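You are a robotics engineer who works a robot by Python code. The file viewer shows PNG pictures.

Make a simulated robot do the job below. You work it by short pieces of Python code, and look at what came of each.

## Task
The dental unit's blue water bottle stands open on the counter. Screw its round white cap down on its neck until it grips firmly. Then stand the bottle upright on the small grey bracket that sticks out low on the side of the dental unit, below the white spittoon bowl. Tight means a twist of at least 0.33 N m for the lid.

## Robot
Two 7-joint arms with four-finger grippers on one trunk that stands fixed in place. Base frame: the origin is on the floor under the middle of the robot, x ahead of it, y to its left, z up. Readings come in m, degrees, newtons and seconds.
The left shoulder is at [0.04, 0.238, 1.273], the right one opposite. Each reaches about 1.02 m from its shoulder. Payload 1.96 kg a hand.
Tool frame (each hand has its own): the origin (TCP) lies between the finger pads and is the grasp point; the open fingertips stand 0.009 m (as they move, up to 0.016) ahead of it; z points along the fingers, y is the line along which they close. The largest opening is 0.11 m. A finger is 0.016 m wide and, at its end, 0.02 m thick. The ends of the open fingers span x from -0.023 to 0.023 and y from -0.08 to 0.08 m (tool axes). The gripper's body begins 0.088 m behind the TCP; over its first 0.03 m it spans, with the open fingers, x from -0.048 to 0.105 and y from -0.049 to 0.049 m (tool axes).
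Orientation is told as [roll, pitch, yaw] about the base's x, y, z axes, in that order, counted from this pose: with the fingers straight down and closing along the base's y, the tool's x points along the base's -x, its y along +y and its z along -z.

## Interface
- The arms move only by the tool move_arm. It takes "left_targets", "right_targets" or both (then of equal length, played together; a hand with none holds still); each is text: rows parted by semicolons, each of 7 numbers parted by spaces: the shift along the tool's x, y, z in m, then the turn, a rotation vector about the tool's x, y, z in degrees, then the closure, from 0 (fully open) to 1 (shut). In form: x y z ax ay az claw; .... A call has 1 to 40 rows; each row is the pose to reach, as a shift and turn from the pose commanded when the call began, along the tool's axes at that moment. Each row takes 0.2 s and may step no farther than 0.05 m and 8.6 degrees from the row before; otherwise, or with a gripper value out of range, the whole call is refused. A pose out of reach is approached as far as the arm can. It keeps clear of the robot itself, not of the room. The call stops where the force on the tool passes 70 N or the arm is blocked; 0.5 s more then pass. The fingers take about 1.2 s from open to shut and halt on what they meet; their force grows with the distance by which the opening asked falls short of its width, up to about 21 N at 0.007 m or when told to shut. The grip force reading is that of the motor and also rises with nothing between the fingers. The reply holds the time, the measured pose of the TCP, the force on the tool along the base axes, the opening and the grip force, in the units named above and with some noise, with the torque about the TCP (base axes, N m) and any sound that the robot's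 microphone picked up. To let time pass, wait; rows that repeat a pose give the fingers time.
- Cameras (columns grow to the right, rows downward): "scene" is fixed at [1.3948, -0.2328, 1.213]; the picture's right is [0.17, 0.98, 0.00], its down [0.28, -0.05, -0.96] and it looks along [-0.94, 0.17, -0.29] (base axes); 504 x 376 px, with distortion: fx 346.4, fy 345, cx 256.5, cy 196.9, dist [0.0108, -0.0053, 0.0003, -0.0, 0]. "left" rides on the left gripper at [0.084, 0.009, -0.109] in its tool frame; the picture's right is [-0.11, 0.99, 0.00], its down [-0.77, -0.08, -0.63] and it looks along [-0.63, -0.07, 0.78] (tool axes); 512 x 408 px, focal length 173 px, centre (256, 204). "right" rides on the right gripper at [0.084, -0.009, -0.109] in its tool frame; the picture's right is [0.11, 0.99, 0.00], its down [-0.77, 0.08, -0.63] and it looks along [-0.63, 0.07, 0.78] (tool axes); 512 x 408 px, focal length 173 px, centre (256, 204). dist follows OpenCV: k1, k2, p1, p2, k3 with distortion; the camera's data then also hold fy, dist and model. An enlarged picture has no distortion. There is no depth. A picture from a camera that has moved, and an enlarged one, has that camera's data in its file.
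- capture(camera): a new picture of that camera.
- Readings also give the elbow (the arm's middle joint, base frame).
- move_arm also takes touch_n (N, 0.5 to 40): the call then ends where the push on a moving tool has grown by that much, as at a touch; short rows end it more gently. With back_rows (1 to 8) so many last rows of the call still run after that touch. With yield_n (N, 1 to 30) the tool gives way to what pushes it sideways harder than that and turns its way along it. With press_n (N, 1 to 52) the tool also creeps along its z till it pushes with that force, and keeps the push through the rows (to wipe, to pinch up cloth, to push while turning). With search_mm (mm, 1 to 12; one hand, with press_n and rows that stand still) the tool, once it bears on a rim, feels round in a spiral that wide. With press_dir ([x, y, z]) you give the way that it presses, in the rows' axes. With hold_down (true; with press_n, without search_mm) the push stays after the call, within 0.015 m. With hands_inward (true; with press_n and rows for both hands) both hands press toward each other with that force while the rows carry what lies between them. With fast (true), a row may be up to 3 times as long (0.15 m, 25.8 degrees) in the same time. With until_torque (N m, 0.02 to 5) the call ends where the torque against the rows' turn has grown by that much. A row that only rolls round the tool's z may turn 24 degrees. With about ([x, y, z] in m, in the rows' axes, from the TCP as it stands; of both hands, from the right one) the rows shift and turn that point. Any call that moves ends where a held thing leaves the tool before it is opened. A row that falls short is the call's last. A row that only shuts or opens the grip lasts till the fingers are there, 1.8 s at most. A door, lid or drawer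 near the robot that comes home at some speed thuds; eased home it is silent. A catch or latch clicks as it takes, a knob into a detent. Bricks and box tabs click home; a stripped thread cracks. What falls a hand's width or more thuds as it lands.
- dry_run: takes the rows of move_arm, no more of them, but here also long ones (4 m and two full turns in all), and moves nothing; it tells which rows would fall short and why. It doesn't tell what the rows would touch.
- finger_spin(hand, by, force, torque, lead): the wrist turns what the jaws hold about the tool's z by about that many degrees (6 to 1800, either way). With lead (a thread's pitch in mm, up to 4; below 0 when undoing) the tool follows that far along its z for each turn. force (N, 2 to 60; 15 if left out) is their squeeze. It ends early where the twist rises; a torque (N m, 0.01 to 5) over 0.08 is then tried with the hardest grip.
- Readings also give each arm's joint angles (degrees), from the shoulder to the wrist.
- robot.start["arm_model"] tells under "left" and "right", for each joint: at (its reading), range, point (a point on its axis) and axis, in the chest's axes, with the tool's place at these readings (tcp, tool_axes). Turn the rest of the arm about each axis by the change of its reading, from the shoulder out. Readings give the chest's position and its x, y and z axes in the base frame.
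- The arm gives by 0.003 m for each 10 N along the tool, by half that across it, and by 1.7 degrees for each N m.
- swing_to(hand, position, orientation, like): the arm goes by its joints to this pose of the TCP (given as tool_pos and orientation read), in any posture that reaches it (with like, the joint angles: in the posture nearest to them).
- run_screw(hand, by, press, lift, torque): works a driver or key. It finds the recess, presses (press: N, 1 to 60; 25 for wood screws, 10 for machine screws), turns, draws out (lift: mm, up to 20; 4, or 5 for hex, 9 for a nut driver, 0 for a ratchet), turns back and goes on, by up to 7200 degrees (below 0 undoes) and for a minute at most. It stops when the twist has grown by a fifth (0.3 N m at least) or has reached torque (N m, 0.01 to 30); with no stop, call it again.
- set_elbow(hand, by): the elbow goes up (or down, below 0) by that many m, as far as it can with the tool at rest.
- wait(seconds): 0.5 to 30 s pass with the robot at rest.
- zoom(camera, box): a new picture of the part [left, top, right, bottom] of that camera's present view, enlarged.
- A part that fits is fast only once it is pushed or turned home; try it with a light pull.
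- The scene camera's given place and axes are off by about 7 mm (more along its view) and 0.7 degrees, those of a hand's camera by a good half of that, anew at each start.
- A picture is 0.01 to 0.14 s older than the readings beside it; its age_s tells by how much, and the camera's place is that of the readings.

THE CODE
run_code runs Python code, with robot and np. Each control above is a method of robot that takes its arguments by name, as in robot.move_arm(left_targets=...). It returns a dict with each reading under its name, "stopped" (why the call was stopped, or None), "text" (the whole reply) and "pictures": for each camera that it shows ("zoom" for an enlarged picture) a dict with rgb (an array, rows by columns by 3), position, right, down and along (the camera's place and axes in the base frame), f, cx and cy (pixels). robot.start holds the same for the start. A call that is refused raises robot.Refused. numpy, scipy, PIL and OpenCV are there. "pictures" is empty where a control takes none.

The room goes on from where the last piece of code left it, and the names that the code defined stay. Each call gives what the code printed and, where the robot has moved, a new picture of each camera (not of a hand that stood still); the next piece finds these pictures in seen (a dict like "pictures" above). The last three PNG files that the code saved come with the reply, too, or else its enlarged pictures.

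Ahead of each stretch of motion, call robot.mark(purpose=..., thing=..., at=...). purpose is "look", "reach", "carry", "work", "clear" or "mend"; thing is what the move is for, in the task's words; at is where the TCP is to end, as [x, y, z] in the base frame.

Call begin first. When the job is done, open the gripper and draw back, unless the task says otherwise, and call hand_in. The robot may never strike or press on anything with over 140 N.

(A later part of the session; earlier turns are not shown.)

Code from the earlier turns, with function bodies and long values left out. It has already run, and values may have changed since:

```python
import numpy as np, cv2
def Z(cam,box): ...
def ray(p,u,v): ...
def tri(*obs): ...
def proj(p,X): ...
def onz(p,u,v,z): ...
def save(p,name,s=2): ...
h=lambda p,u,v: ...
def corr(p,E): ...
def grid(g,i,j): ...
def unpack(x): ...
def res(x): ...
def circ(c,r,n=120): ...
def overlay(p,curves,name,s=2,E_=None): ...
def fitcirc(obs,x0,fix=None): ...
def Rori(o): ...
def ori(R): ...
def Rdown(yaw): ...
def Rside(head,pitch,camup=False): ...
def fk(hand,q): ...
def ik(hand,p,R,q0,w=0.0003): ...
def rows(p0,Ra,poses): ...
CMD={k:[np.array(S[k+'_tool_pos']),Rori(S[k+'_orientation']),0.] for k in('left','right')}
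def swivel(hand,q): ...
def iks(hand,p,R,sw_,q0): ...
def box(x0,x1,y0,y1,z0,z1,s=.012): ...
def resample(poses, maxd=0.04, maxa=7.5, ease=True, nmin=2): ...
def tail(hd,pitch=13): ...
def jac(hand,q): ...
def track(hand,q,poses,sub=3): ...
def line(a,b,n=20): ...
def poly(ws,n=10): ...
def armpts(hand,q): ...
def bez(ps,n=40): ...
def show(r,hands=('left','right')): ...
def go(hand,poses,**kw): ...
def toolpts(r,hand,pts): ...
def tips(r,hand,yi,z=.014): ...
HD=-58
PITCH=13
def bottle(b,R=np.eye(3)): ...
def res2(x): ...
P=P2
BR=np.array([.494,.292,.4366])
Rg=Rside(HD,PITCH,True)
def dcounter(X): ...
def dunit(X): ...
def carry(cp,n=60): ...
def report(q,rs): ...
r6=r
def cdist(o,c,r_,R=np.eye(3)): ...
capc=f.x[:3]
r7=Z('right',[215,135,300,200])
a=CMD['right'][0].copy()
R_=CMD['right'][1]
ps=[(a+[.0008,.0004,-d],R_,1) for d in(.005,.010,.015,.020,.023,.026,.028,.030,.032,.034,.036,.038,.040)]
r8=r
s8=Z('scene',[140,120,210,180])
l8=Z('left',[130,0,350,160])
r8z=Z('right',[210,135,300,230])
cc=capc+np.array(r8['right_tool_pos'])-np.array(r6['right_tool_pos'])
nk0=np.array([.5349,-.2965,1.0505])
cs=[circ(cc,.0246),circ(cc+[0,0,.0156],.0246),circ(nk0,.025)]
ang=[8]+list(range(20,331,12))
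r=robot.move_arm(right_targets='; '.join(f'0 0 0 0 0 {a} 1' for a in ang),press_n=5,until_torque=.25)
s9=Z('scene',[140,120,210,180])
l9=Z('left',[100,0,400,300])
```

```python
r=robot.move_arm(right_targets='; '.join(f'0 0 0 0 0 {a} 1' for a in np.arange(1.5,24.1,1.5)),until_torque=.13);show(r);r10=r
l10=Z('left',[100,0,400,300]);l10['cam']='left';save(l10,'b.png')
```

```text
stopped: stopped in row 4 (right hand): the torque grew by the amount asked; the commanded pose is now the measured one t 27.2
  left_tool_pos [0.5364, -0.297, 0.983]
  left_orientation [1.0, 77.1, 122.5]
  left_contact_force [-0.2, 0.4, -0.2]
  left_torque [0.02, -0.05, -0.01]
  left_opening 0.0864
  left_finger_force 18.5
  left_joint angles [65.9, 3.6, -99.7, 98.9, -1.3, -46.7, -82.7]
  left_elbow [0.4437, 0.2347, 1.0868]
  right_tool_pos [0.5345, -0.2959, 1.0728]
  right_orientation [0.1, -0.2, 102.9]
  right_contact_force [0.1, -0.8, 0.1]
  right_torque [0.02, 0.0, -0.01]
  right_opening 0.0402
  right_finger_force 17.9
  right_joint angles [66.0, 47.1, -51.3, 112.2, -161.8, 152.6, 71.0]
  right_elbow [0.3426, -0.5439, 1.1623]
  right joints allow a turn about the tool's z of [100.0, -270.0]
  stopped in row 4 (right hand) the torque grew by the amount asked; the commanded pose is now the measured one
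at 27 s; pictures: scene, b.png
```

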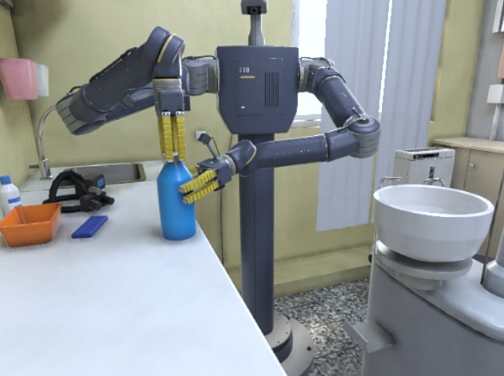

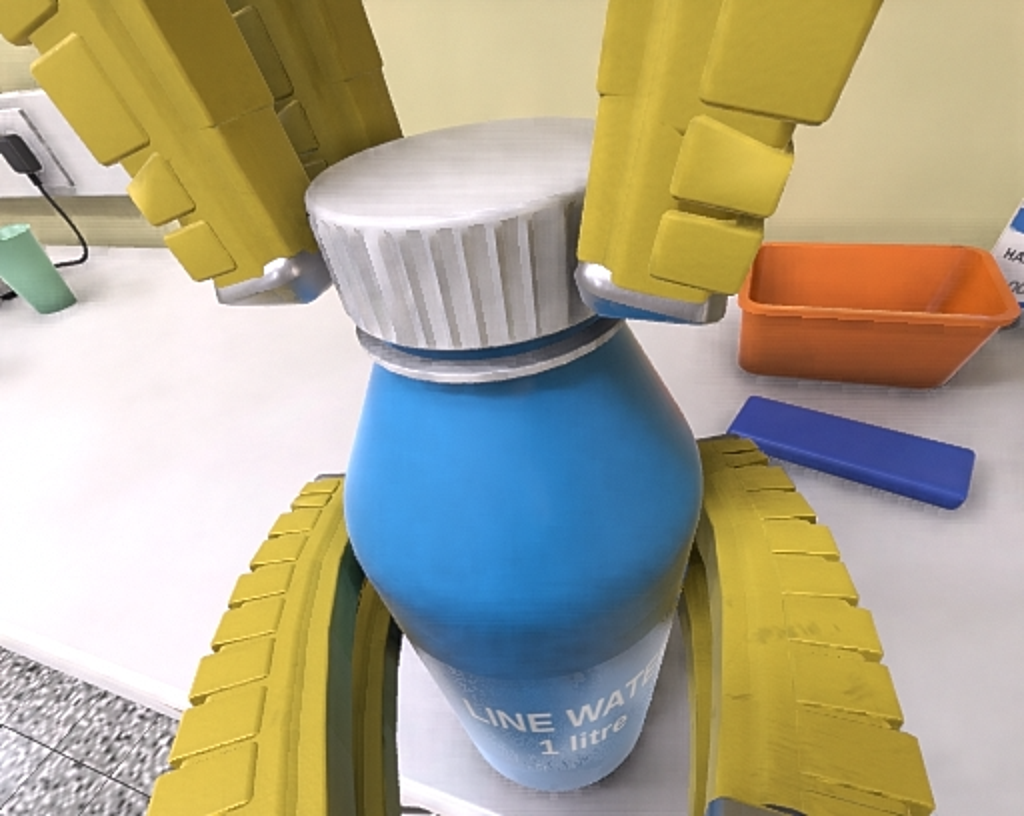

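```python
r=robot.move_arm(right_targets='; '.join(f'0 0 0 0 0 {a:.2f} 1' for a in np.arange(1,41)*.9),until_torque=.46);show(r);r11=r
l11=Z('left',[100,0,400,300]);l11['cam']='left';save(l11,'b.png')
```

```text
stopped: stopped in row 4 (right hand): the torque grew by the amount asked; the commanded pose is now the measured one t 28.4
  left_tool_pos [0.5352, -0.2953, 0.9829]
  left_orientation [1.0, 77.1, 121.4]
  left_contact_force [-0.4, -0.7, 0.1]
  left_torque [-0.02, 0.03, -0.12]
  left_opening 0.0864
  left_finger_force 18.3
  left_joint angles [66.3, 3.8, -100.0, 98.8, -1.7, -45.1, -82.9]
  left_elbow [0.4453, 0.2368, 1.089]
  right_tool_pos [0.5352, -0.2948, 1.0726]
  right_orientation [0.1, -0.4, 100.6]
  right_contact_force [0.7, 0.2, 0.4]
  right_torque [0.02, 0.0, 0.08]
  right_opening 0.0402
  right_finger_force 17.6
  right_joint angles [67.3, 47.9, -53.3, 112.2, -157.7, 148.8, 76.7]
  right_elbow [0.3388, -0.5511, 1.1692]
  right joints allow a turn about the tool's z of [100.0, -280.0]
  stopped in row 4 (right hand) the torque grew by the amount asked; the commanded pose is now the measured one
at 28 s; pictures: scene, b.png
```

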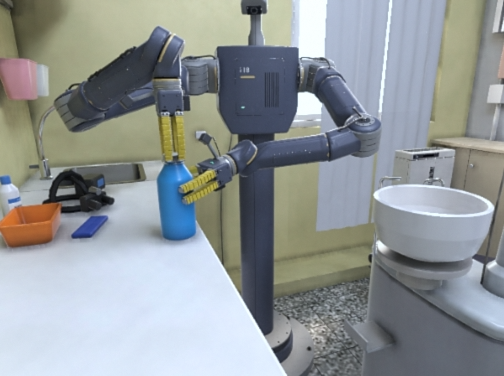

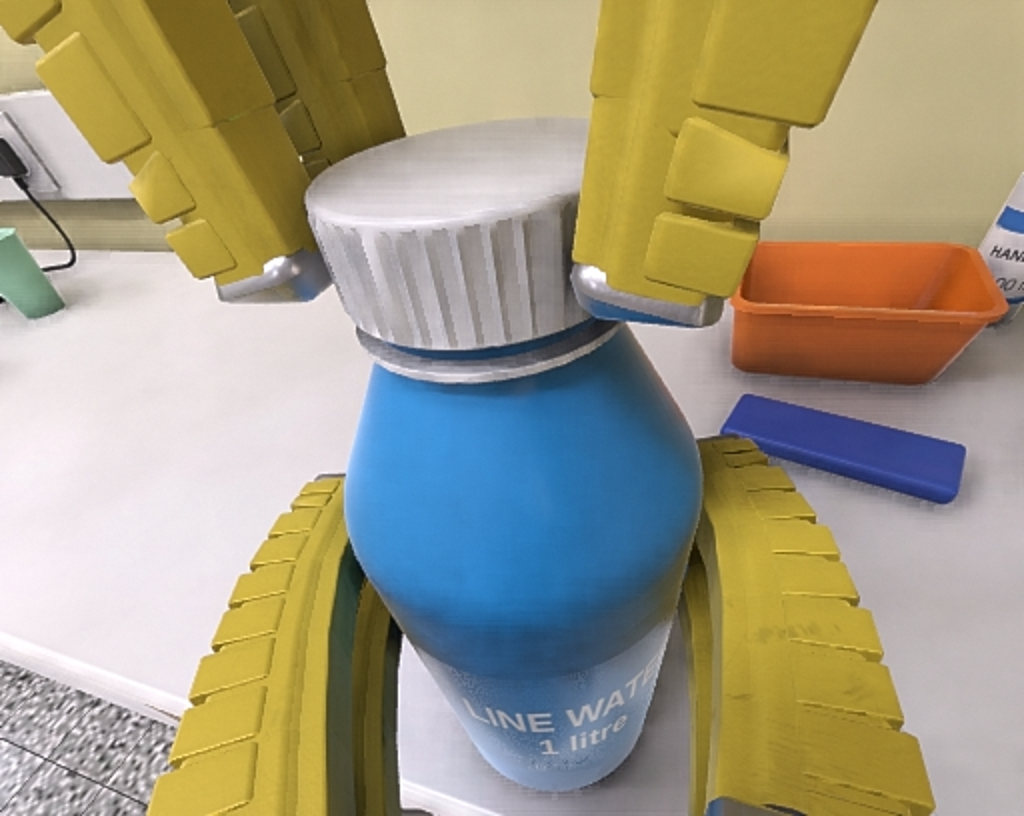

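```python
r=robot.move_arm(right_targets='; '.join(f'0 0 0 0 0 {a:.2f} 1' for a in (.8,1.6,2.3,2.3,2.3)),until_torque=.65);show(r);r12=r
l12=Z('left',[100,0,400,300]);l12['cam']='left';save(l12,'b.png')
```

```text
stopped: None t 30.0
  left_tool_pos [0.5351, -0.2953, 0.9829]
  left_orientation [0.9, 77.0, 120.6]
  left_contact_force [0.9, 0.5, -0.2]
  left_mean force [0.73, 0.47, 0.01]
  left_torque [0.02, 0.02, -0.5]
  left_opening 0.0864
  left_finger_force 18.2
  left_joint angles [66.6, 4.0, -100.2, 98.6, -2.0, -44.1, -83.0]
  left_elbow [0.4456, 0.238, 1.0898]
  right_tool_pos [0.535, -0.2948, 1.0726]
  right_orientation [0.0, -0.6, 98.8]
  right_contact_force [0.2, 0.0, 0.3]
  right_mean force [-0.55, 0.04, 0.0]
  right_torque [0.05, 0.0, 0.47]
  right_opening 0.0405
  right_finger_force 18.3
  right_joint angles [69.0, 48.8, -55.9, 112.3, -153.4, 144.5, 82.1]
  right_elbow [0.3376, -0.5547, 1.1786]
  right joints allow a turn about the tool's z of [100.0, -280.0]
at 30 s; pictures: scene, b.png
```

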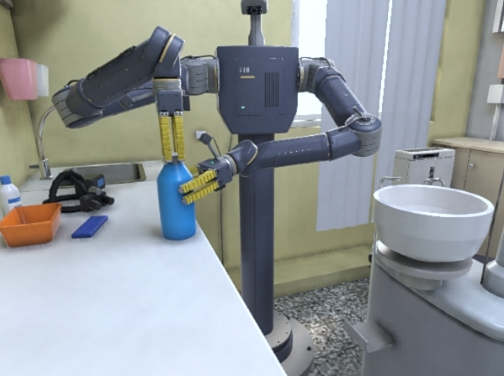

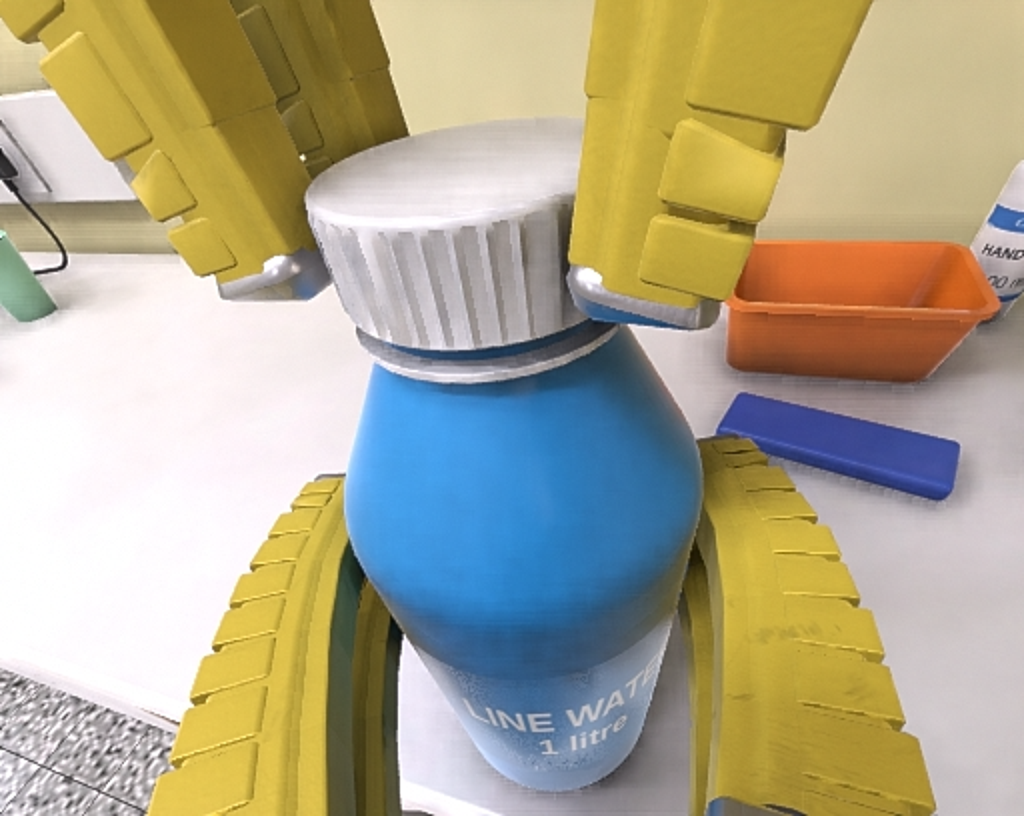

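```python
CMD['right']=[np.array(r12['right_tool_pos']),Rori(r12['right_orientation']),1.]
a,R_=CMD['right'][0].copy(),CMD['right'][1]
ps=[(a,R_,.38)]+[(a+d,R_,c) for d,c in(([0,0,.012],.38),([0,0,.035],.36),([.006,-.008,.062],.25),([.016,-.02,.083],.1),([.022,-.028,.092],0))]
d=robot.dry_run(right_targets=rows(a,R_,ps))['text'];print(d)
print(np.round(track('right',r12['right_joint angles'],ps)))
if 'every row' in d:
    robot.mark(purpose='clear',thing='round white cap',at=ps[-1][0].tolist())
    r=go('right',ps);show(r);r13=r
    s13=Z('scene',[140,120,210,180]);s13['cam']='scene';save(s13,'a.png')
```

```text
every row is in reach
[[  69.   49.  -56.  112. -154.  144.   82.]
 [  70.   49.  -56.  112. -153.  145.   82.]
 [  74.   49.  -57.  112. -152.  147.   81.]
 [  78.   49.  -58.  110. -151.  149.   78.]
 [  81.   50.  -60.  107. -150.  150.   75.]
 [  83.   50.  -61.  105. -150.  150.   73.]]
stopped: None t 32.3
  left_tool_pos [0.5353, -0.2952, 0.9829]
  left_orientation [1.0, 77.1, 121.7]
  left_contact_force [1.9, 1.5, -0.3]
  left_torque [-0.04, 0.02, -0.01]
  left_opening 0.0864
  left_finger_force 18.6
  left_joint angles [66.3, 3.8, -100.0, 98.8, -1.6, -45.4, -82.8]
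  left_elbow [0.4438, 0.2386, 1.0882]
  right_tool_pos [0.5573, -0.3233, 1.1652]
  right_orientation [0.2, -0.4, 98.8]
  right_contact_force [-1.2, 0.3, 0.3]
  right_torque [-0.01, -0.04, 0.04]
  right_opening 0.1099
  right_finger_force 0.0
  right_joint angles [89.9, 51.8, -71.3, 104.4, -137.2, 138.0, 82.2]
  right_elbow [0.3405, -0.5671, 1.2828]
  right joints allow a turn about the tool's z of [110.0, -270.0]
at 32 s; pictures: scene, right, a.png
```

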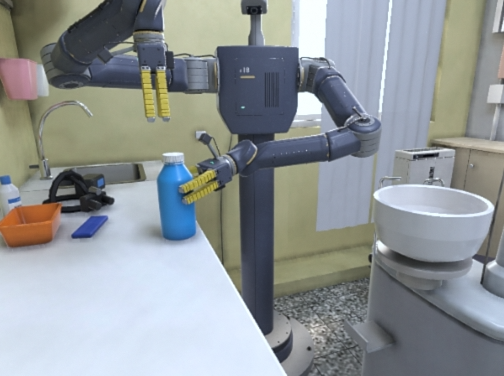

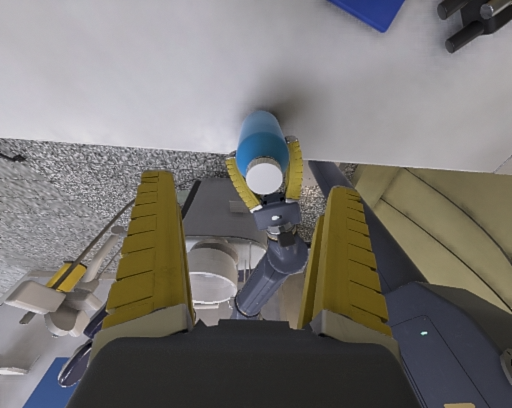

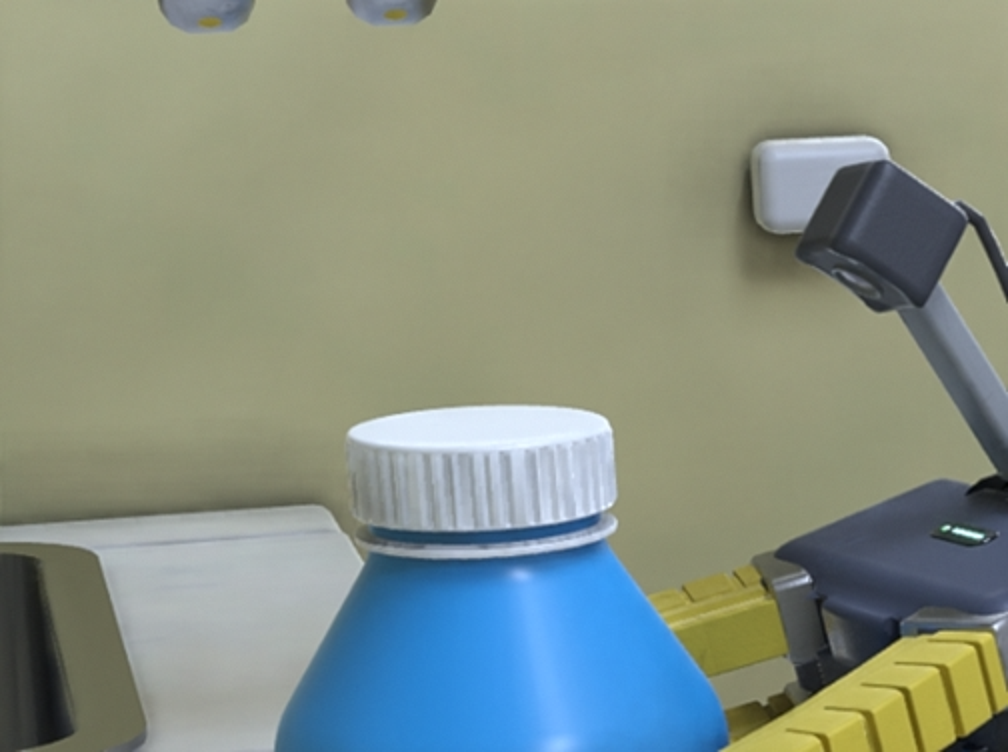

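```python
G0=CMD['left'][0].copy()
PB=BR+[0,0,.181]+np.array([.003,-.045,0])
cp=[[*G0,HD],[*(G0+[0,0,.075]),HD],[.56,-.12,1.09,-35],[.60,-.04,.98,-15],[.60,-.08,.62,-5],[.52,.10,.615,45],[*PB,60]]
rs=resample(carry(cp),.036,6.5);print(len(rs))
for sw_ in(45,35):
    q,e=iks('left',G0,Rg,sw_,r13['left_joint angles']);print(sw_,np.round(q),fk('left',q)[2][3]);report(q,rs)
r13z=Z('right',[190,160,320,330]);r13z['cam']='right'
brk=[np.array([P['kA'],P['kB']]),np.array([[*P['kA'][:2],.4366],[*P['kB'][:2],.4366],P['kD'],P['kC'],[*P['kA'][:2],.4366]])]
overlay(r13z,brk,'a.png')
```

```text
24
45 [  42.    1.  -71.   99.   16.  -45. -131.] [0.3442 0.219  0.9523]
[ 0.536 -0.293  0.997] [  43.    2.  -71.  100.   17.  -47. -131.] arm-sp 0.063 hand-sp 0.287 bot-sp 0.469 | cnt bot 0.014 hand 0.112 | unit bot 0.635 hand 0.497
[ 0.539 -0.276  1.019] [  43.    2.  -69.  104.   19.  -53. -129.] arm-sp 0.057 hand-sp 0.285 bot-sp 0.451 | cnt bot 0.036 hand 0.135 | unit bot 0.626 hand 0.502
[ 0.545 -0.243  1.032] [  41.    4.  -66.  109.   18.  -60. -126.] arm-sp 0.052 hand-sp 0.276 bot-sp 0.418 | cnt bot 0.048 hand 0.148 | unit bot 0.601 hand 0.495
[ 0.552 -0.209  1.03 ] [  38.    5.  -63.  113.   15.  -65. -124.] arm-sp 0.055 hand-sp 0.267 bot-sp 0.383 | cnt bot 0.046 hand 0.146 | unit bot 0.569 hand 0.480
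[ 0.559 -0.177  1.016] [  34.    6.  -61.  114.   10.  -67. -122.] arm-sp 0.068 hand-sp 0.259 bot-sp 0.350 | cnt bot 0.032 hand 0.132 | unit bot 0.536 hand 0.462
[ 0.564 -0.149  0.994] [  30.    7.  -60.  114.    4.  -68. -119.] arm-sp 0.087 hand-sp 0.251 bot-sp 0.323 | cnt bot 0.026 hand 0.111 | unit bot 0.503 hand 0.445
[ 0.569 -0.126  0.967] [  26.    8.  -59.  113.   -3.  -68. -117.] arm-sp 0.107 hand-sp 0.244 bot-sp 0.299 | cnt bot 0.046 hand 0.089 | unit bot 0.472 hand 0.423
[ 0.572 -0.106  0.938] [  22.    8.  -58.  111.  -10.  -67. -114.] arm-sp 0.126 hand-sp 0.233 bot-sp 0.280 | cnt bot 0.065 hand 0.072 | unit bot 0.445 hand 0.405
[ 0.574 -0.088  0.907] [  19.    8.  -57.  108.  -17.  -65. -110.] arm-sp 0.145 hand-sp 0.223 bot-sp 0.261 | cnt bot 0.082 hand 0.067 | unit bot 0.419 hand 0.386
[ 0.575 -0.072  0.875] [  16.    7.  -56.  105.  -24.  -64. -105.] arm-sp 0.162 hand-sp 0.214 bot-sp 0.248 | cnt bot 0.098 hand 0.077 | unit bot 0.397 hand 0.368
[ 0.574 -0.056  0.843] [ 13.   6. -54. 100. -31. -64. -99.] arm-sp 0.179 hand-sp 0.209 bot-sp 0.235 | cnt bot 0.114 hand 0.088 | unit bot 0.376 hand 0.352
[ 0.573 -0.04   0.811] [ 11.   5. -53.  96. -38. -64. -93.] arm-sp 0.195 hand-sp 0.196 bot-sp 0.220 | cnt bot 0.130 hand 0.104 | unit bot 0.358 hand 0.338
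[ 0.57  -0.023  0.78 ] [  9.   3. -51.  91. -45. -65. -86.] arm-sp 0.209 hand-sp 0.187 bot-sp 0.211 | cnt bot 0.147 hand 0.121 | unit bot 0.341 hand 0.319
[ 0.566 -0.006  0.749] [  8.   1. -50.  85. -50. -67. -79.] arm-sp 0.222 hand-sp 0.174 bot-sp 0.200 | cnt bot 0.165 hand 0.140 | unit bot 0.323 hand 0.300
[0.561 0.014 0.72 ] [  6.  -1. -47.  79. -55. -70. -72.] arm-sp 0.234 hand-sp 0.154 bot-sp 0.181 | cnt bot 0.185 hand 0.157 | unit bot 0.302 hand 0.278
[0.554 0.036 0.693] [  6.  -3. -45.  74. -58. -73. -65.] arm-sp 0.244 hand-sp 0.138 bot-sp 0.162 | cnt bot 0.208 hand 0.156 | unit bot 0.279 hand 0.254
[0.547 0.06  0.669] [  5.  -5. -42.  68. -60. -77. -58.] arm-sp 0.251 hand-sp 0.127 bot-sp 0.146 | cnt bot 0.233 hand 0.152 | unit bot 0.253 hand 0.226
[0.538 0.087 0.65 ] [  5.  -7. -38.  63. -62. -81. -52.] arm-sp 0.255 hand-sp 0.121 bot-sp 0.130 | cnt bot 0.261 hand 0.152 | unit bot 0.225 hand 0.198
[0.529 0.116 0.635] [  6.  -8. -34.  59. -62. -85. -47.] arm-sp 0.253 hand-sp 0.118 bot-sp 0.106 | cnt bot 0.291 hand 0.157 | unit bot 0.194 hand 0.169
[0.52  0.148 0.625] [  6.  -9. -30.  57. -62. -88. -43.] arm-sp 0.247 hand-sp 0.116 bot-sp 0.082 | cnt bot 0.324 hand 0.167 | unit bot 0.161 hand 0.137
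[0.511 0.182 0.619] [  6.  -9. -26.  56. -61. -91. -40.] arm-sp 0.236 hand-sp 0.115 bot-sp 0.059 | cnt bot 0.359 hand 0.182 | unit bot 0.125 hand 0.106
[0.503 0.214 0.618] [  6.  -8. -23.  57. -60. -92. -39.] arm-sp 0.218 hand-sp 0.089 bot-sp 0.044 | cnt bot 0.392 hand 0.202 | unit bot 0.091 hand 0.077
[0.499 0.236 0.617] [  5.  -8. -21.  57. -59. -93. -39.] arm-sp 0.203 hand-sp 0.073 bot-sp 0.040 | cnt bot 0.415 hand 0.217 | unit bot 0.068 hand 0.058
[0.497 0.247 0.618] [  5.  -7. -20.  58. -58. -93. -39.] arm-sp 0.195 hand-sp 0.066 bot-sp 0.039 | cnt bot 0.426 hand 0.225 | unit bot 0.057 hand 0.048
35 [  36.   -1.  -64.   99.   21.  -46. -144.] [0.3104 0.2011 0.9249]
[ 0.536 -0.293  0.997] [  36.   -1.  -63.  100.   22.  -48. -144.] arm-sp 0.098 hand-sp 0.287 bot-sp 0.469 | cnt bot 0.014 hand 0.112 | unit bot 0.635 hand 0.497
[ 0.539 -0.276  1.019] [  36.   -1.  -61.  104.   23.  -54. -141.] arm-sp 0.095 hand-sp 0.285 bot-sp 0.451 | cnt bot 0.036 hand 0.135 | unit bot 0.626 hand 0.502
[ 0.545 -0.243  1.032] [  34.    0.  -58.  109.   21.  -60. -138.] arm-sp 0.096 hand-sp 0.276 bot-sp 0.418 | cnt bot 0.048 hand 0.148 | unit bot 0.601 hand 0.495
[ 0.552 -0.209  1.03 ] [  31.    1.  -56.  113.   17.  -64. -136.] arm-sp 0.104 hand-sp 0.267 bot-sp 0.383 | cnt bot 0.046 hand 0.146 | unit bot 0.569 hand 0.480
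[ 0.559 -0.177  1.016] [  27.    2.  -53.  114.   12.  -66. -134.] arm-sp 0.119 hand-sp 0.259 bot-sp 0.350 | cnt bot 0.032 hand 0.132 | unit bot 0.536 hand 0.462
[ 0.564 -0.149  0.994] [  23.    3.  -52.  114.    5.  -65. -132.] arm-sp 0.138 hand-sp 0.251 bot-sp 0.323 | cnt bot 0.026 hand 0.111 | unit bot 0.503 hand 0.445
[ 0.569 -0.126  0.967] [  19.    3.  -50.  113.   -2.  -63. -130.] arm-sp 0.157 hand-sp 0.244 bot-sp 0.299 | cnt bot 0.046 hand 0.089 | unit bot 0.472 hand 0.423
[ 0.572 -0.106  0.938] [  15.    3.  -49.  111.  -10.  -61. -127.] arm-sp 0.175 hand-sp 0.233 bot-sp 0.280 | cnt bot 0.065 hand 0.072 | unit bot 0.445 hand 0.405
[ 0.574 -0.088  0.907] [  12.    2.  -47.  108.  -18.  -58. -123.] arm-sp 0.193 hand-sp 0.223 bot-sp 0.261 | cnt bot 0.082 hand 0.067 | unit bot 0.419 hand 0.386
[ 0.575 -0.072  0.875] [   9.    1.  -46.  105.  -27.  -55. -119.] arm-sp 0.210 hand-sp 0.214 bot-sp 0.248 | cnt bot 0.098 hand 0.077 | unit bot 0.397 hand 0.368
[ 0.574 -0.056  0.843] [   6.   -0.  -44.  100.  -36.  -53. -113.] arm-sp 0.227 hand-sp 0.209 bot-sp 0.235 | cnt bot 0.114 hand 0.088 | unit bot 0.376 hand 0.352
[ 0.573 -0.04   0.811] [   4.   -2.  -42.   96.  -45.  -52. -106.] arm-sp 0.242 hand-sp 0.196 bot-sp 0.220 | cnt bot 0.130 hand 0.104 | unit bot 0.358 hand 0.338
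[ 0.57  -0.023  0.78 ] [  2.  -4. -39.  91. -54. -52. -97.] arm-sp 0.254 hand-sp 0.187 bot-sp 0.211 | cnt bot 0.147 hand 0.121 | unit bot 0.341 hand 0.319
[ 0.566 -0.006  0.749] [  1.  -5. -38.  85. -61. -54. -88.] arm-sp 0.263 hand-sp 0.174 bot-sp 0.200 | cnt bot 0.165 hand 0.140 | unit bot 0.323 hand 0.300
[0.561 0.014 0.72 ] [  1.  -7. -35.  79. -68. -57. -78.] arm-sp 0.270 hand-sp 0.154 bot-sp 0.181 | cnt bot 0.185 hand 0.157 | unit bot 0.302 hand 0.278
[0.554 0.036 0.693] [  1.  -9. -33.  74. -72. -62. -70.] arm-sp 0.276 hand-sp 0.138 bot-sp 0.162 | cnt bot 0.208 hand 0.156 | unit bot 0.279 hand 0.254
[0.547 0.06  0.669] [  1. -10. -30.  68. -75. -67. -62.] arm-sp 0.278 hand-sp 0.127 bot-sp 0.146 | cnt bot 0.233 hand 0.152 | unit bot 0.253 hand 0.226
[0.538 0.087 0.65 ] [  2. -12. -27.  63. -76. -71. -55.] arm-sp 0.277 hand-sp 0.121 bot-sp 0.130 | cnt bot 0.261 hand 0.152 | unit bot 0.225 hand 0.198
[0.529 0.116 0.635] [  3. -13. -23.  59. -76. -76. -50.] arm-sp 0.270 hand-sp 0.118 bot-sp 0.106 | cnt bot 0.291 hand 0.157 | unit bot 0.194 hand 0.169
[0.52  0.148 0.625] [  3. -13. -19.  57. -76. -79. -46.] arm-sp 0.258 hand-sp 0.116 bot-sp 0.082 | cnt bot 0.324 hand 0.167 | unit bot 0.161 hand 0.137
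[0.511 0.182 0.619] [  4. -14. -15.  56. -75. -82. -43.] arm-sp 0.239 hand-sp 0.115 bot-sp 0.059 | cnt bot 0.359 hand 0.182 | unit bot 0.125 hand 0.106
[0.503 0.214 0.618] [  4. -13. -12.  57. -74. -84. -42.] arm-sp 0.218 hand-sp 0.089 bot-sp 0.044 | cnt bot 0.392 hand 0.202 | unit bot 0.091 hand 0.077
[0.499 0.236 0.617] [  4. -13. -10.  57. -73. -85. -42.] arm-sp 0.203 hand-sp 0.073 bot-sp 0.040 | cnt bot 0.415 hand 0.217 | unit bot 0.068 hand 0.058
[0.497 0.247 0.618] [  4. -12.  -9.  58. -72. -85. -42.] arm-sp 0.195 hand-sp 0.066 bot-sp 0.039 | cnt bot 0.426 hand 0.225 | unit bot 0.057 hand 0.048
at 32 s; pictures: a.png
```

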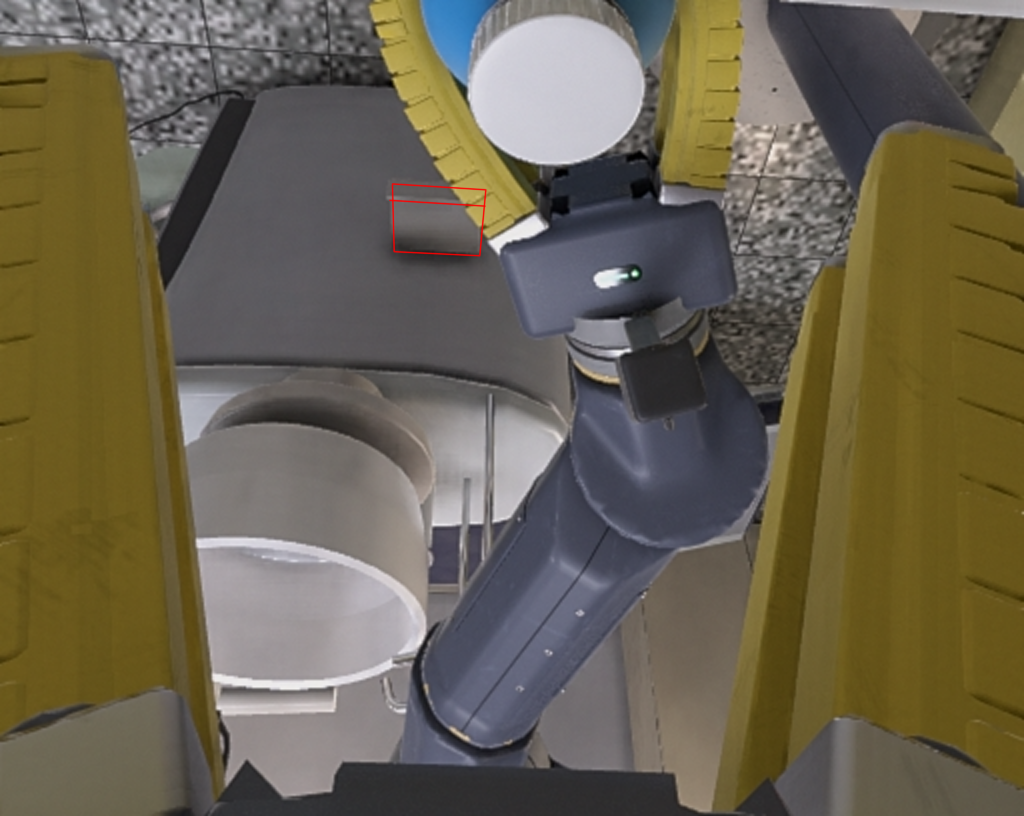

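```python
robot.mark(purpose='carry',thing='blue water bottle',at=(BR+[0,0,.125]).tolist())
r=robot.set_elbow(hand='left',by=-.145);show(r,('left',));print(swivel('left',r['left_joint angles']))
if r['stopped'] is None:
    ps=[(G0+d,Rg,1) for d in([0,0,.006],[0,.003,.02],[.001,.01,.033],[.002,.016,.038])]
    r=go('left',ps);show(r,('left',));r14=r
    s14=Z('scene',[120,115,250,250]);s14['cam']='scene'
    overlay(s14,bottle(np.array(r['left_tool_pos'])-[0,0,.1245]),'a.png')
    l14=Z('left',[100,0,400,300]);l14['cam']='left';save(l14,'b.png')
```

```text
stopped: None t 33.8
  left_tool_pos [0.5353, -0.2949, 0.9829]
  left_orientation [0.7, 76.8, 121.2]
  left_contact_force [0.3, 0.3, -0.8]
  left_torque [0.03, 0.13, -0.04]
  left_opening 0.0864
  left_finger_force 17.9
  left_joint angles [40.7, 1.4, -69.2, 98.8, 19.8, -43.6, -137.3]
  left_elbow [0.3397, 0.2186, 0.9423]
42.833288766512446
stopped: None t 35.0
  left_tool_pos [0.5376, -0.2792, 1.0208]
  left_orientation [1.1, 77.1, 121.6]
  left_contact_force [0.4, 0.2, -5.3]
  left_torque [-0.04, 0.01, 0.0]
  left_opening 0.0864
  left_finger_force 18.8
  left_joint angles [43.4, 2.9, -67.8, 103.6, 24.5, -48.7, -135.9]
  left_elbow [0.3559, 0.2282, 0.9576]
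  left joints allow a turn about the tool's z of [170.0, -70.0]
at 35 s; pictures: scene, left, a.png, b.png
```

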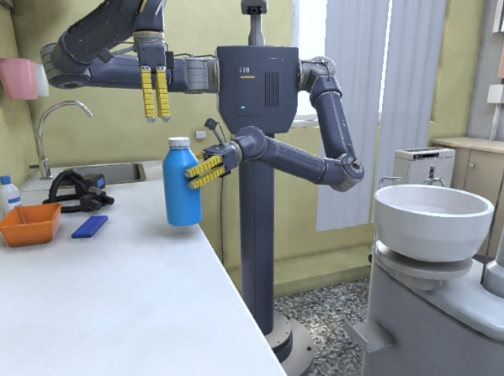

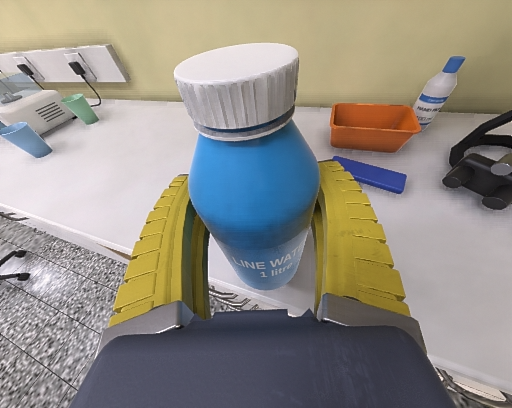

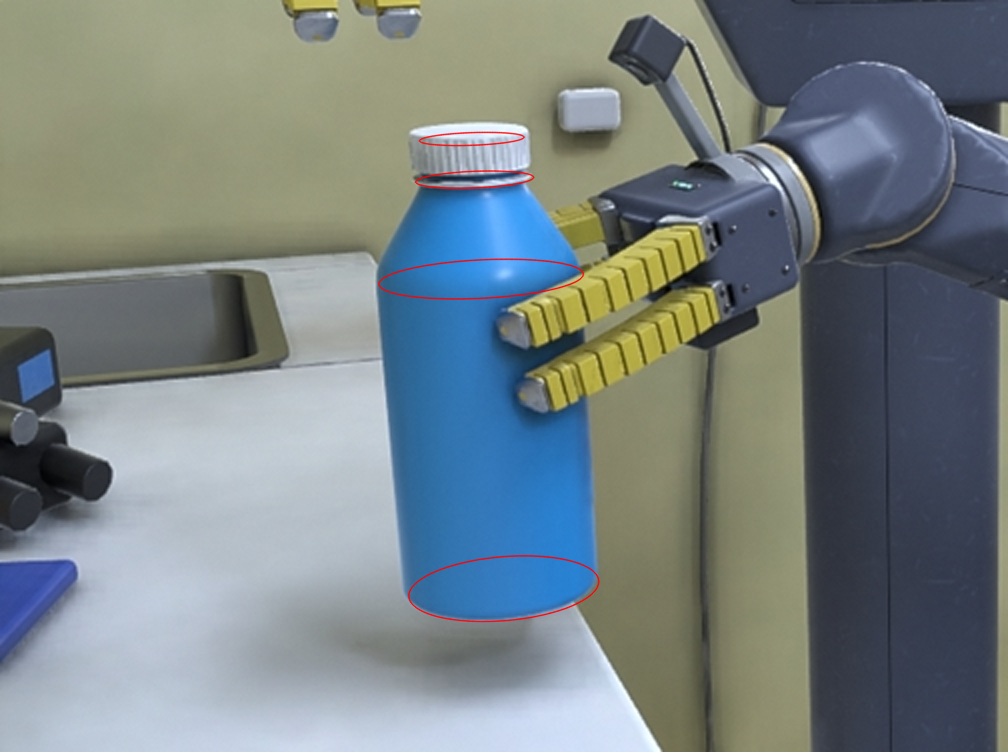

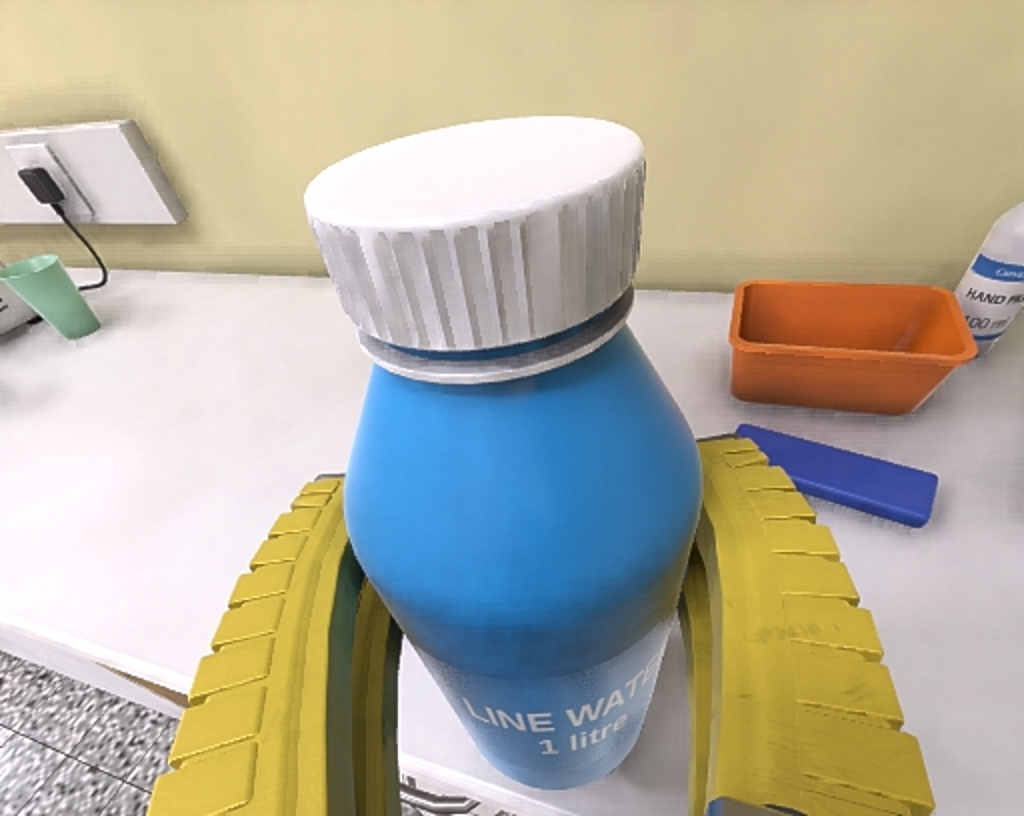

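```python
G1=CMD['left'][0].copy()
PB=BR+[0,0,.178]+np.array([.003,-.025,0])
cp=[[*G1,HD],[.57,-.2,1.05,-38],[.62,-.07,1.04,-10],[.60,-.07,.85,-5],[.60,-.06,.62,5],[.52,.12,.613,48],[*PB,62]]
rs=resample(carry(cp),.036,6.5);print(len(rs));report(r14['left_joint angles'],rs)
Rb=Rside(62,PITCH,True)
d=robot.dry_run(left_targets=rows(*CMD['left'][:2],rs+[(BR+[0,0,.17],Rb,1),(BR+[0,0,.115],Rb,1),(BR+[0,0,.135]-Rb[:,2]*.11,Rb,0)]))['text'];print(d)
```

```text
25
[ 0.542 -0.27   1.025] [  41.    2.  -66.  105.   22.  -53. -134.] arm-sp 0.062 hand-sp 0.279 bot-sp 0.445 | cnt bot 0.041 hand 0.141 | unit bot 0.622 hand 0.501
[ 0.55  -0.249  1.029] [  39.    2.  -63.  108.   19.  -58. -131.] arm-sp 0.069 hand-sp 0.278 bot-sp 0.424 | cnt bot 0.046 hand 0.145 | unit bot 0.606 hand 0.497
[ 0.56  -0.223  1.03 ] [  36.    2.  -60.  110.   15.  -64. -128.] arm-sp 0.080 hand-sp 0.276 bot-sp 0.397 | cnt bot 0.047 hand 0.146 | unit bot 0.584 hand 0.491
[ 0.569 -0.197  1.025] [  33.    2.  -58.  111.   10.  -68. -126.] arm-sp 0.094 hand-sp 0.276 bot-sp 0.370 | cnt bot 0.042 hand 0.141 | unit bot 0.560 hand 0.482
[ 0.578 -0.171  1.013] [  29.    2.  -56.  112.    5.  -70. -124.] arm-sp 0.111 hand-sp 0.273 bot-sp 0.343 | cnt bot 0.030 hand 0.129 | unit bot 0.533 hand 0.475
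[ 0.586 -0.146  0.993] [  26.    1.  -55.  111.   -2.  -71. -121.] arm-sp 0.129 hand-sp 0.266 bot-sp 0.319 | cnt bot 0.025 hand 0.109 | unit bot 0.503 hand 0.461
[ 0.591 -0.124  0.966] [  22.    1.  -54.  109.   -9.  -70. -118.] arm-sp 0.148 hand-sp 0.252 bot-sp 0.296 | cnt bot 0.044 hand 0.086 | unit bot 0.474 hand 0.441
[ 0.593 -0.106  0.936] [  20.    1.  -53.  106.  -16.  -69. -114.] arm-sp 0.164 hand-sp 0.240 bot-sp 0.279 | cnt bot 0.061 hand 0.066 | unit bot 0.449 hand 0.425
[ 0.594 -0.091  0.905] [  17.    1.  -52.  103.  -23.  -67. -109.] arm-sp 0.179 hand-sp 0.232 bot-sp 0.263 | cnt bot 0.076 hand 0.058 | unit bot 0.426 hand 0.407
[ 0.594 -0.076  0.874] [  15.    1.  -52.   99.  -30.  -66. -104.] arm-sp 0.192 hand-sp 0.224 bot-sp 0.252 | cnt bot 0.090 hand 0.067 | unit bot 0.405 hand 0.390
[ 0.592 -0.063  0.842] [ 13.   0. -51.  95. -36. -66. -98.] arm-sp 0.204 hand-sp 0.217 bot-sp 0.241 | cnt bot 0.104 hand 0.078 | unit bot 0.387 hand 0.374
[ 0.589 -0.048  0.81 ] [ 11.  -1. -50.  91. -42. -66. -92.] arm-sp 0.215 hand-sp 0.204 bot-sp 0.228 | cnt bot 0.119 hand 0.092 | unit bot 0.370 hand 0.355
[ 0.585 -0.033  0.779] [ 10.  -2. -49.  86. -48. -66. -85.] arm-sp 0.225 hand-sp 0.196 bot-sp 0.219 | cnt bot 0.134 hand 0.109 | unit bot 0.354 hand 0.335
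[ 0.58  -0.016  0.749] [  8.  -3. -47.  81. -52. -68. -78.] arm-sp 0.235 hand-sp 0.184 bot-sp 0.211 | cnt bot 0.152 hand 0.128 | unit bot 0.336 hand 0.315
[0.574 0.003 0.721] [  8.  -4. -46.  76. -56. -70. -71.] arm-sp 0.243 hand-sp 0.165 bot-sp 0.192 | cnt bot 0.171 hand 0.139 | unit bot 0.316 hand 0.291
[0.566 0.024 0.695] [  7.  -5. -43.  70. -59. -73. -64.] arm-sp 0.250 hand-sp 0.148 bot-sp 0.173 | cnt bot 0.194 hand 0.137 | unit bot 0.293 hand 0.268
[0.558 0.049 0.672] [  7.  -7. -41.  66. -62. -77. -58.] arm-sp 0.255 hand-sp 0.135 bot-sp 0.155 | cnt bot 0.220 hand 0.138 | unit bot 0.267 hand 0.240
[0.548 0.076 0.652] [  7.  -8. -37.  61. -63. -80. -52.] arm-sp 0.257 hand-sp 0.125 bot-sp 0.139 | cnt bot 0.248 hand 0.141 | unit bot 0.238 hand 0.211
[0.538 0.106 0.637] [  7.  -9. -34.  58. -63. -84. -47.] arm-sp 0.255 hand-sp 0.120 bot-sp 0.113 | cnt bot 0.279 hand 0.149 | unit bot 0.206 hand 0.180
[0.529 0.137 0.627] [  7.  -9. -30.  56. -63. -87. -44.] arm-sp 0.249 hand-sp 0.116 bot-sp 0.088 | cnt bot 0.312 hand 0.160 | unit bot 0.173 hand 0.149
[0.519 0.17  0.62 ] [  6.  -9. -27.  55. -62. -89. -41.] arm-sp 0.239 hand-sp 0.115 bot-sp 0.066 | cnt bot 0.346 hand 0.175 | unit bot 0.138 hand 0.116
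[0.51  0.203 0.616] [  6.  -9. -23.  55. -61. -91. -39.] arm-sp 0.223 hand-sp 0.101 bot-sp 0.049 | cnt bot 0.380 hand 0.195 | unit bot 0.103 hand 0.087
[0.503 0.235 0.615] [  6.  -8. -20.  56. -60. -92. -39.] arm-sp 0.203 hand-sp 0.078 bot-sp 0.043 | cnt bot 0.413 hand 0.216 | unit bot 0.070 hand 0.058
[0.499 0.256 0.615] [  6.  -7. -18.  57. -59. -93. -39.] arm-sp 0.187 hand-sp 0.066 bot-sp 0.043 | cnt bot 0.435 hand 0.232 | unit bot 0.048 hand 0.039
[0.497 0.267 0.615] [  6.  -7. -18.  57. -59. -93. -39.] arm-sp 0.179 hand-sp 0.061 bot-sp 0.042 | cnt bot 0.446 hand 0.240 | unit bot 0.037 hand 0.029
every row is in reach
at 35 s; pictures: scene
```

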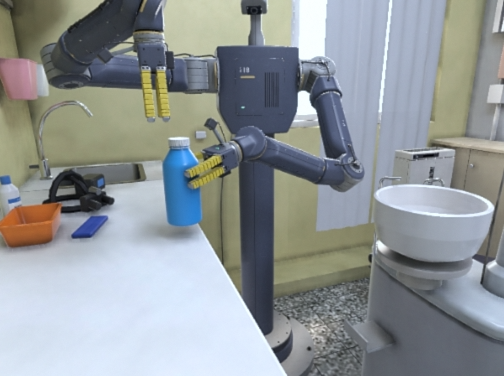

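```python
r=go('left',rs);show(r,('left',));r15=r
bb=np.array(r['left_tool_pos'])-[0,0,.1245]
tgt=[circ(BR,.044)]
s15=Z('scene',[320,240,450,370]);s15['cam']='scene';overlay(s15,bottle(bb)+brk+tgt,'a.png')
l15=Z('left',[160,150,360,320]);l15['cam']='left';overlay(l15,bottle(bb)[-1:]+brk,'b.png')
r15z=Z('right',[205,185,290,255]);r15z['cam']='right';overlay(r15z,bottle(bb)+brk,'c.png')
```

```text
stopped: None t 40.4
  left_tool_pos [0.5089, 0.2667, 0.6105]
  left_orientation [0.4, 76.4, -119.3]
  left_contact_force [-0.9, 0.3, -4.6]
  left_torque [0.0, -0.02, -0.01]
  left_opening 0.0864
  left_finger_force 18.4
  left_joint angles [7.5, -4.2, -22.7, 56.3, -53.0, -94.4, -38.0]
  left_elbow [0.1244, 0.1934, 0.8387]
  left joints allow a turn about the tool's z of [190.0, -90.0]
at 40 s; pictures: scene, left, a.png, b.png, c.png
```

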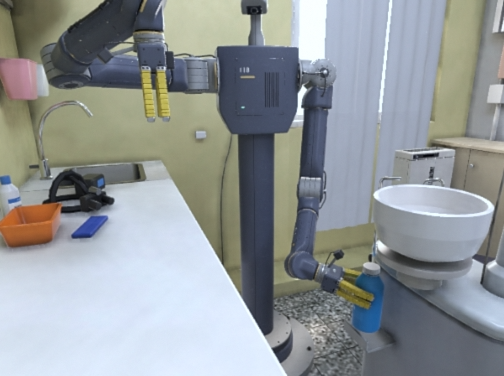

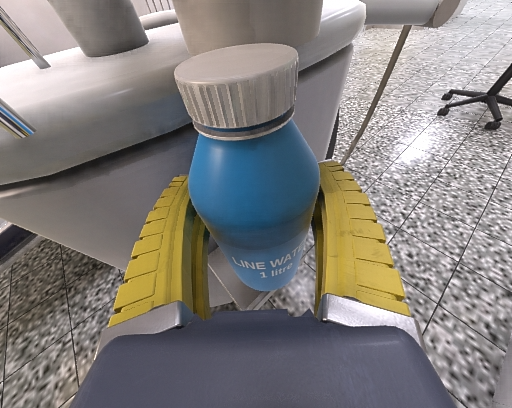

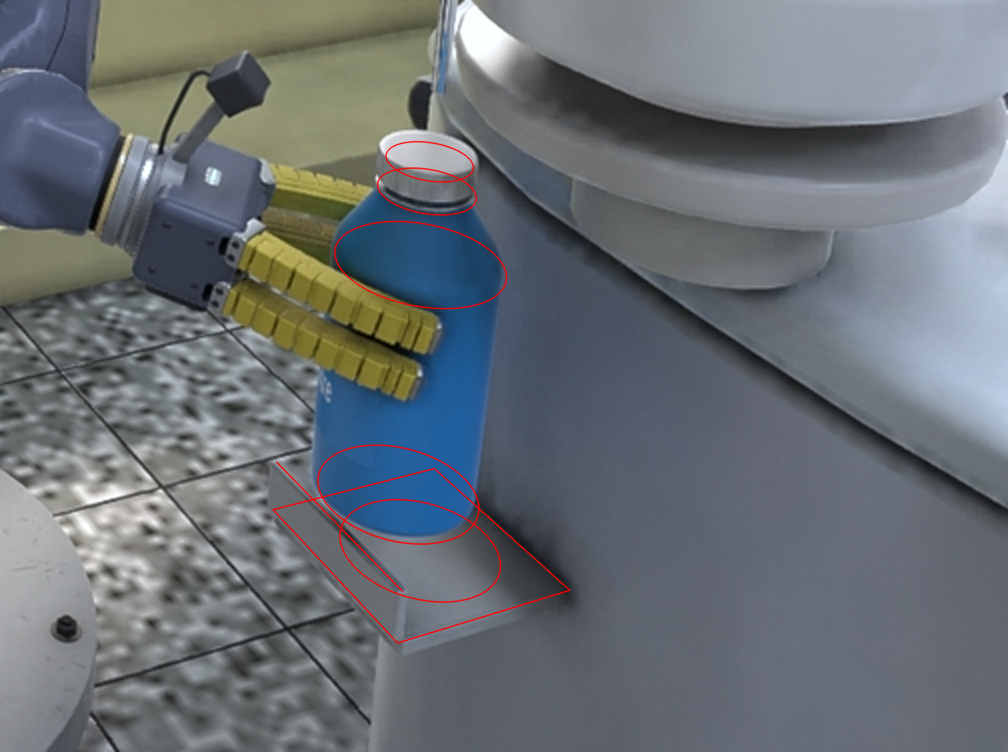

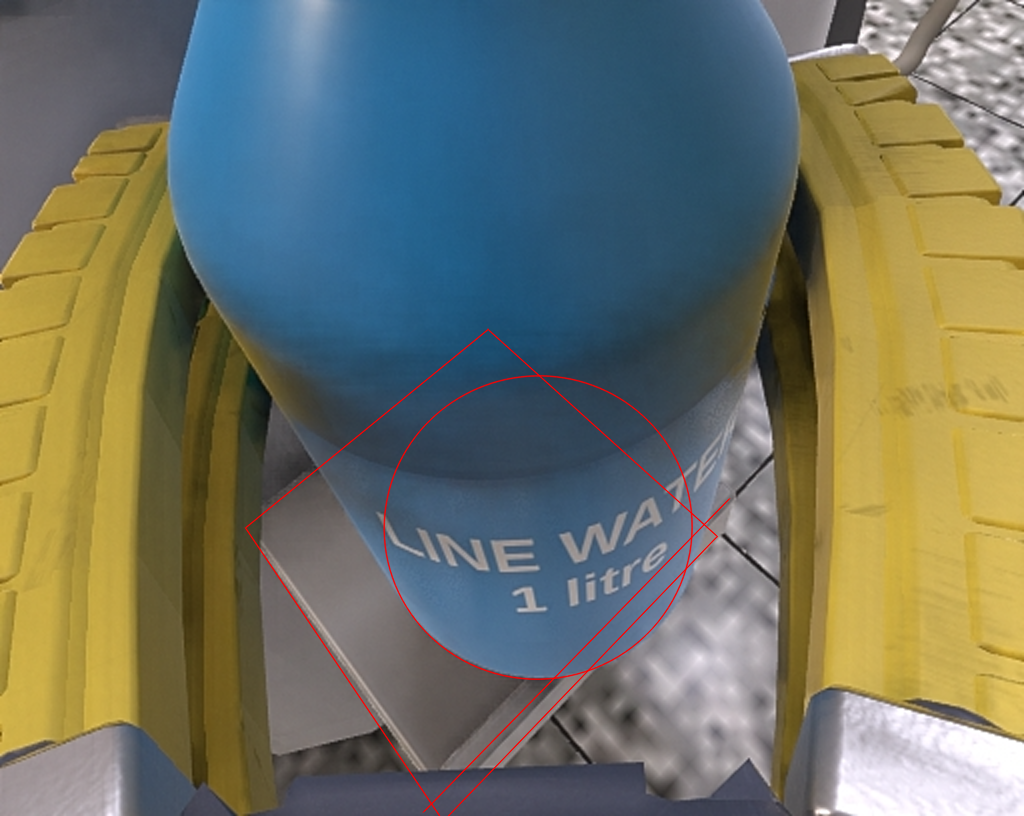

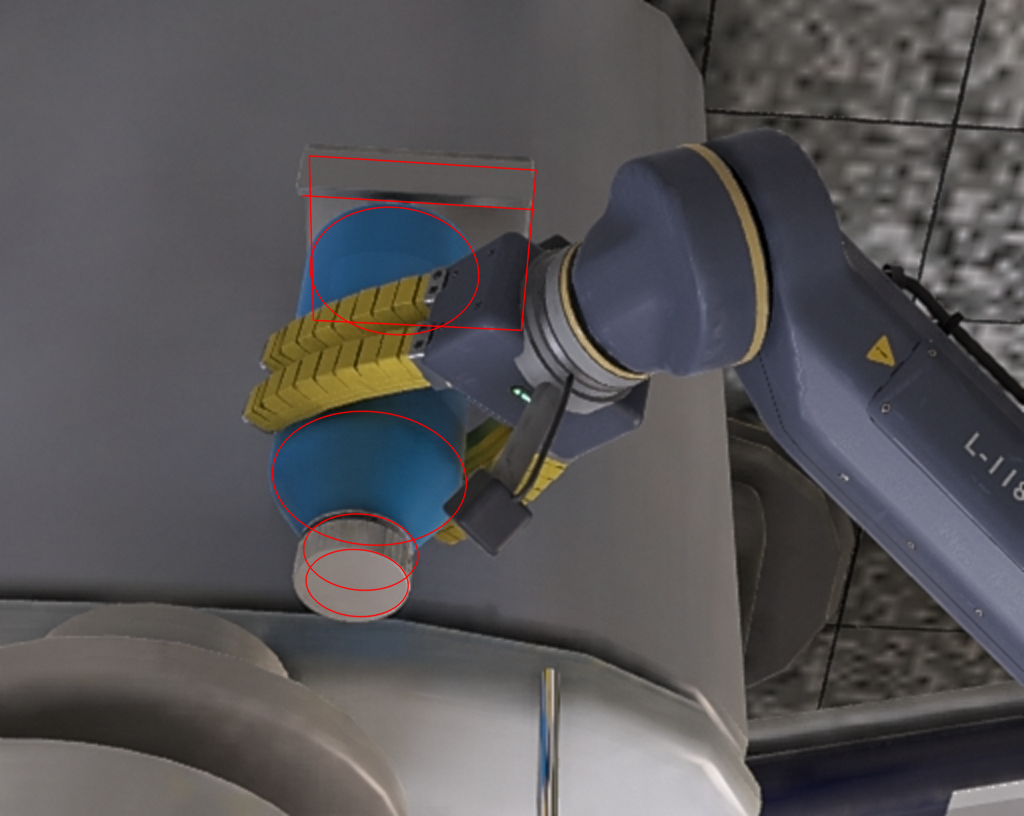

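```python
CMD['left']=[np.array(r15['left_tool_pos']),Rori(r15['left_orientation']),1.]
Rb=Rside(62,13,True);T=np.array([.497,.294,.561])
ps=[([.505,.276,.6105],Rside(61,13.4,True),1),([.5005,.286,.609],Rside(61.5,13.2,True),1),([.4975,.293,.604],Rb,1)]+[([T[0],T[1],z],Rb,1) for z in(.595,.585,.575,.57,.567,.565,.563,.561,.559,.557,.555,.553)]
robot.mark(purpose='carry',thing='blue water bottle',at=T.tolist())
r=go('left',ps,touch_n=4);show(r,('left',));r16=r
bb=np.array(r['left_tool_pos'])-[0,0,.1245]
s16=Z('scene',[330,265,420,365]);s16['cam']='scene';save(s16,'a.png')
l16=Z('left',[160,150,360,320]);l16['cam']='left';save(l16,'b.png')
r16z=Z('right',[205,185,290,255]);r16z['cam']='right';save(r16z,'c.png')
```

```text
stopped: stopped in row 14 (left hand): the force on the tool changed by as much as was asked; the commanded pose now lies on the row's line, as far along as the tool got t 44.9
  left_tool_pos [0.496, 0.2942, 0.5603]
  left_orientation [-1.1, 77.5, -118.9]
  left_contact_force [1.4, -0.3, -4.2]
  left_torque [0.01, 0.0, 0.03]
  left_opening 0.0864
  left_finger_force 18.9
  left_joint angles [12.3, -4.7, -21.5, 38.4, -55.8, -92.8, -25.4]
  left_elbow [0.1603, 0.1899, 0.8476]
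  left joints allow a turn about the tool's z of [150.0, -180.0]
  stopped in row 14 (left hand) the force on the tool changed by as much as was asked; the commanded pose now lies on the row's line, as far along as the tool got
at 45 s; pictures: scene, left, a.png, b.png, c.png
```

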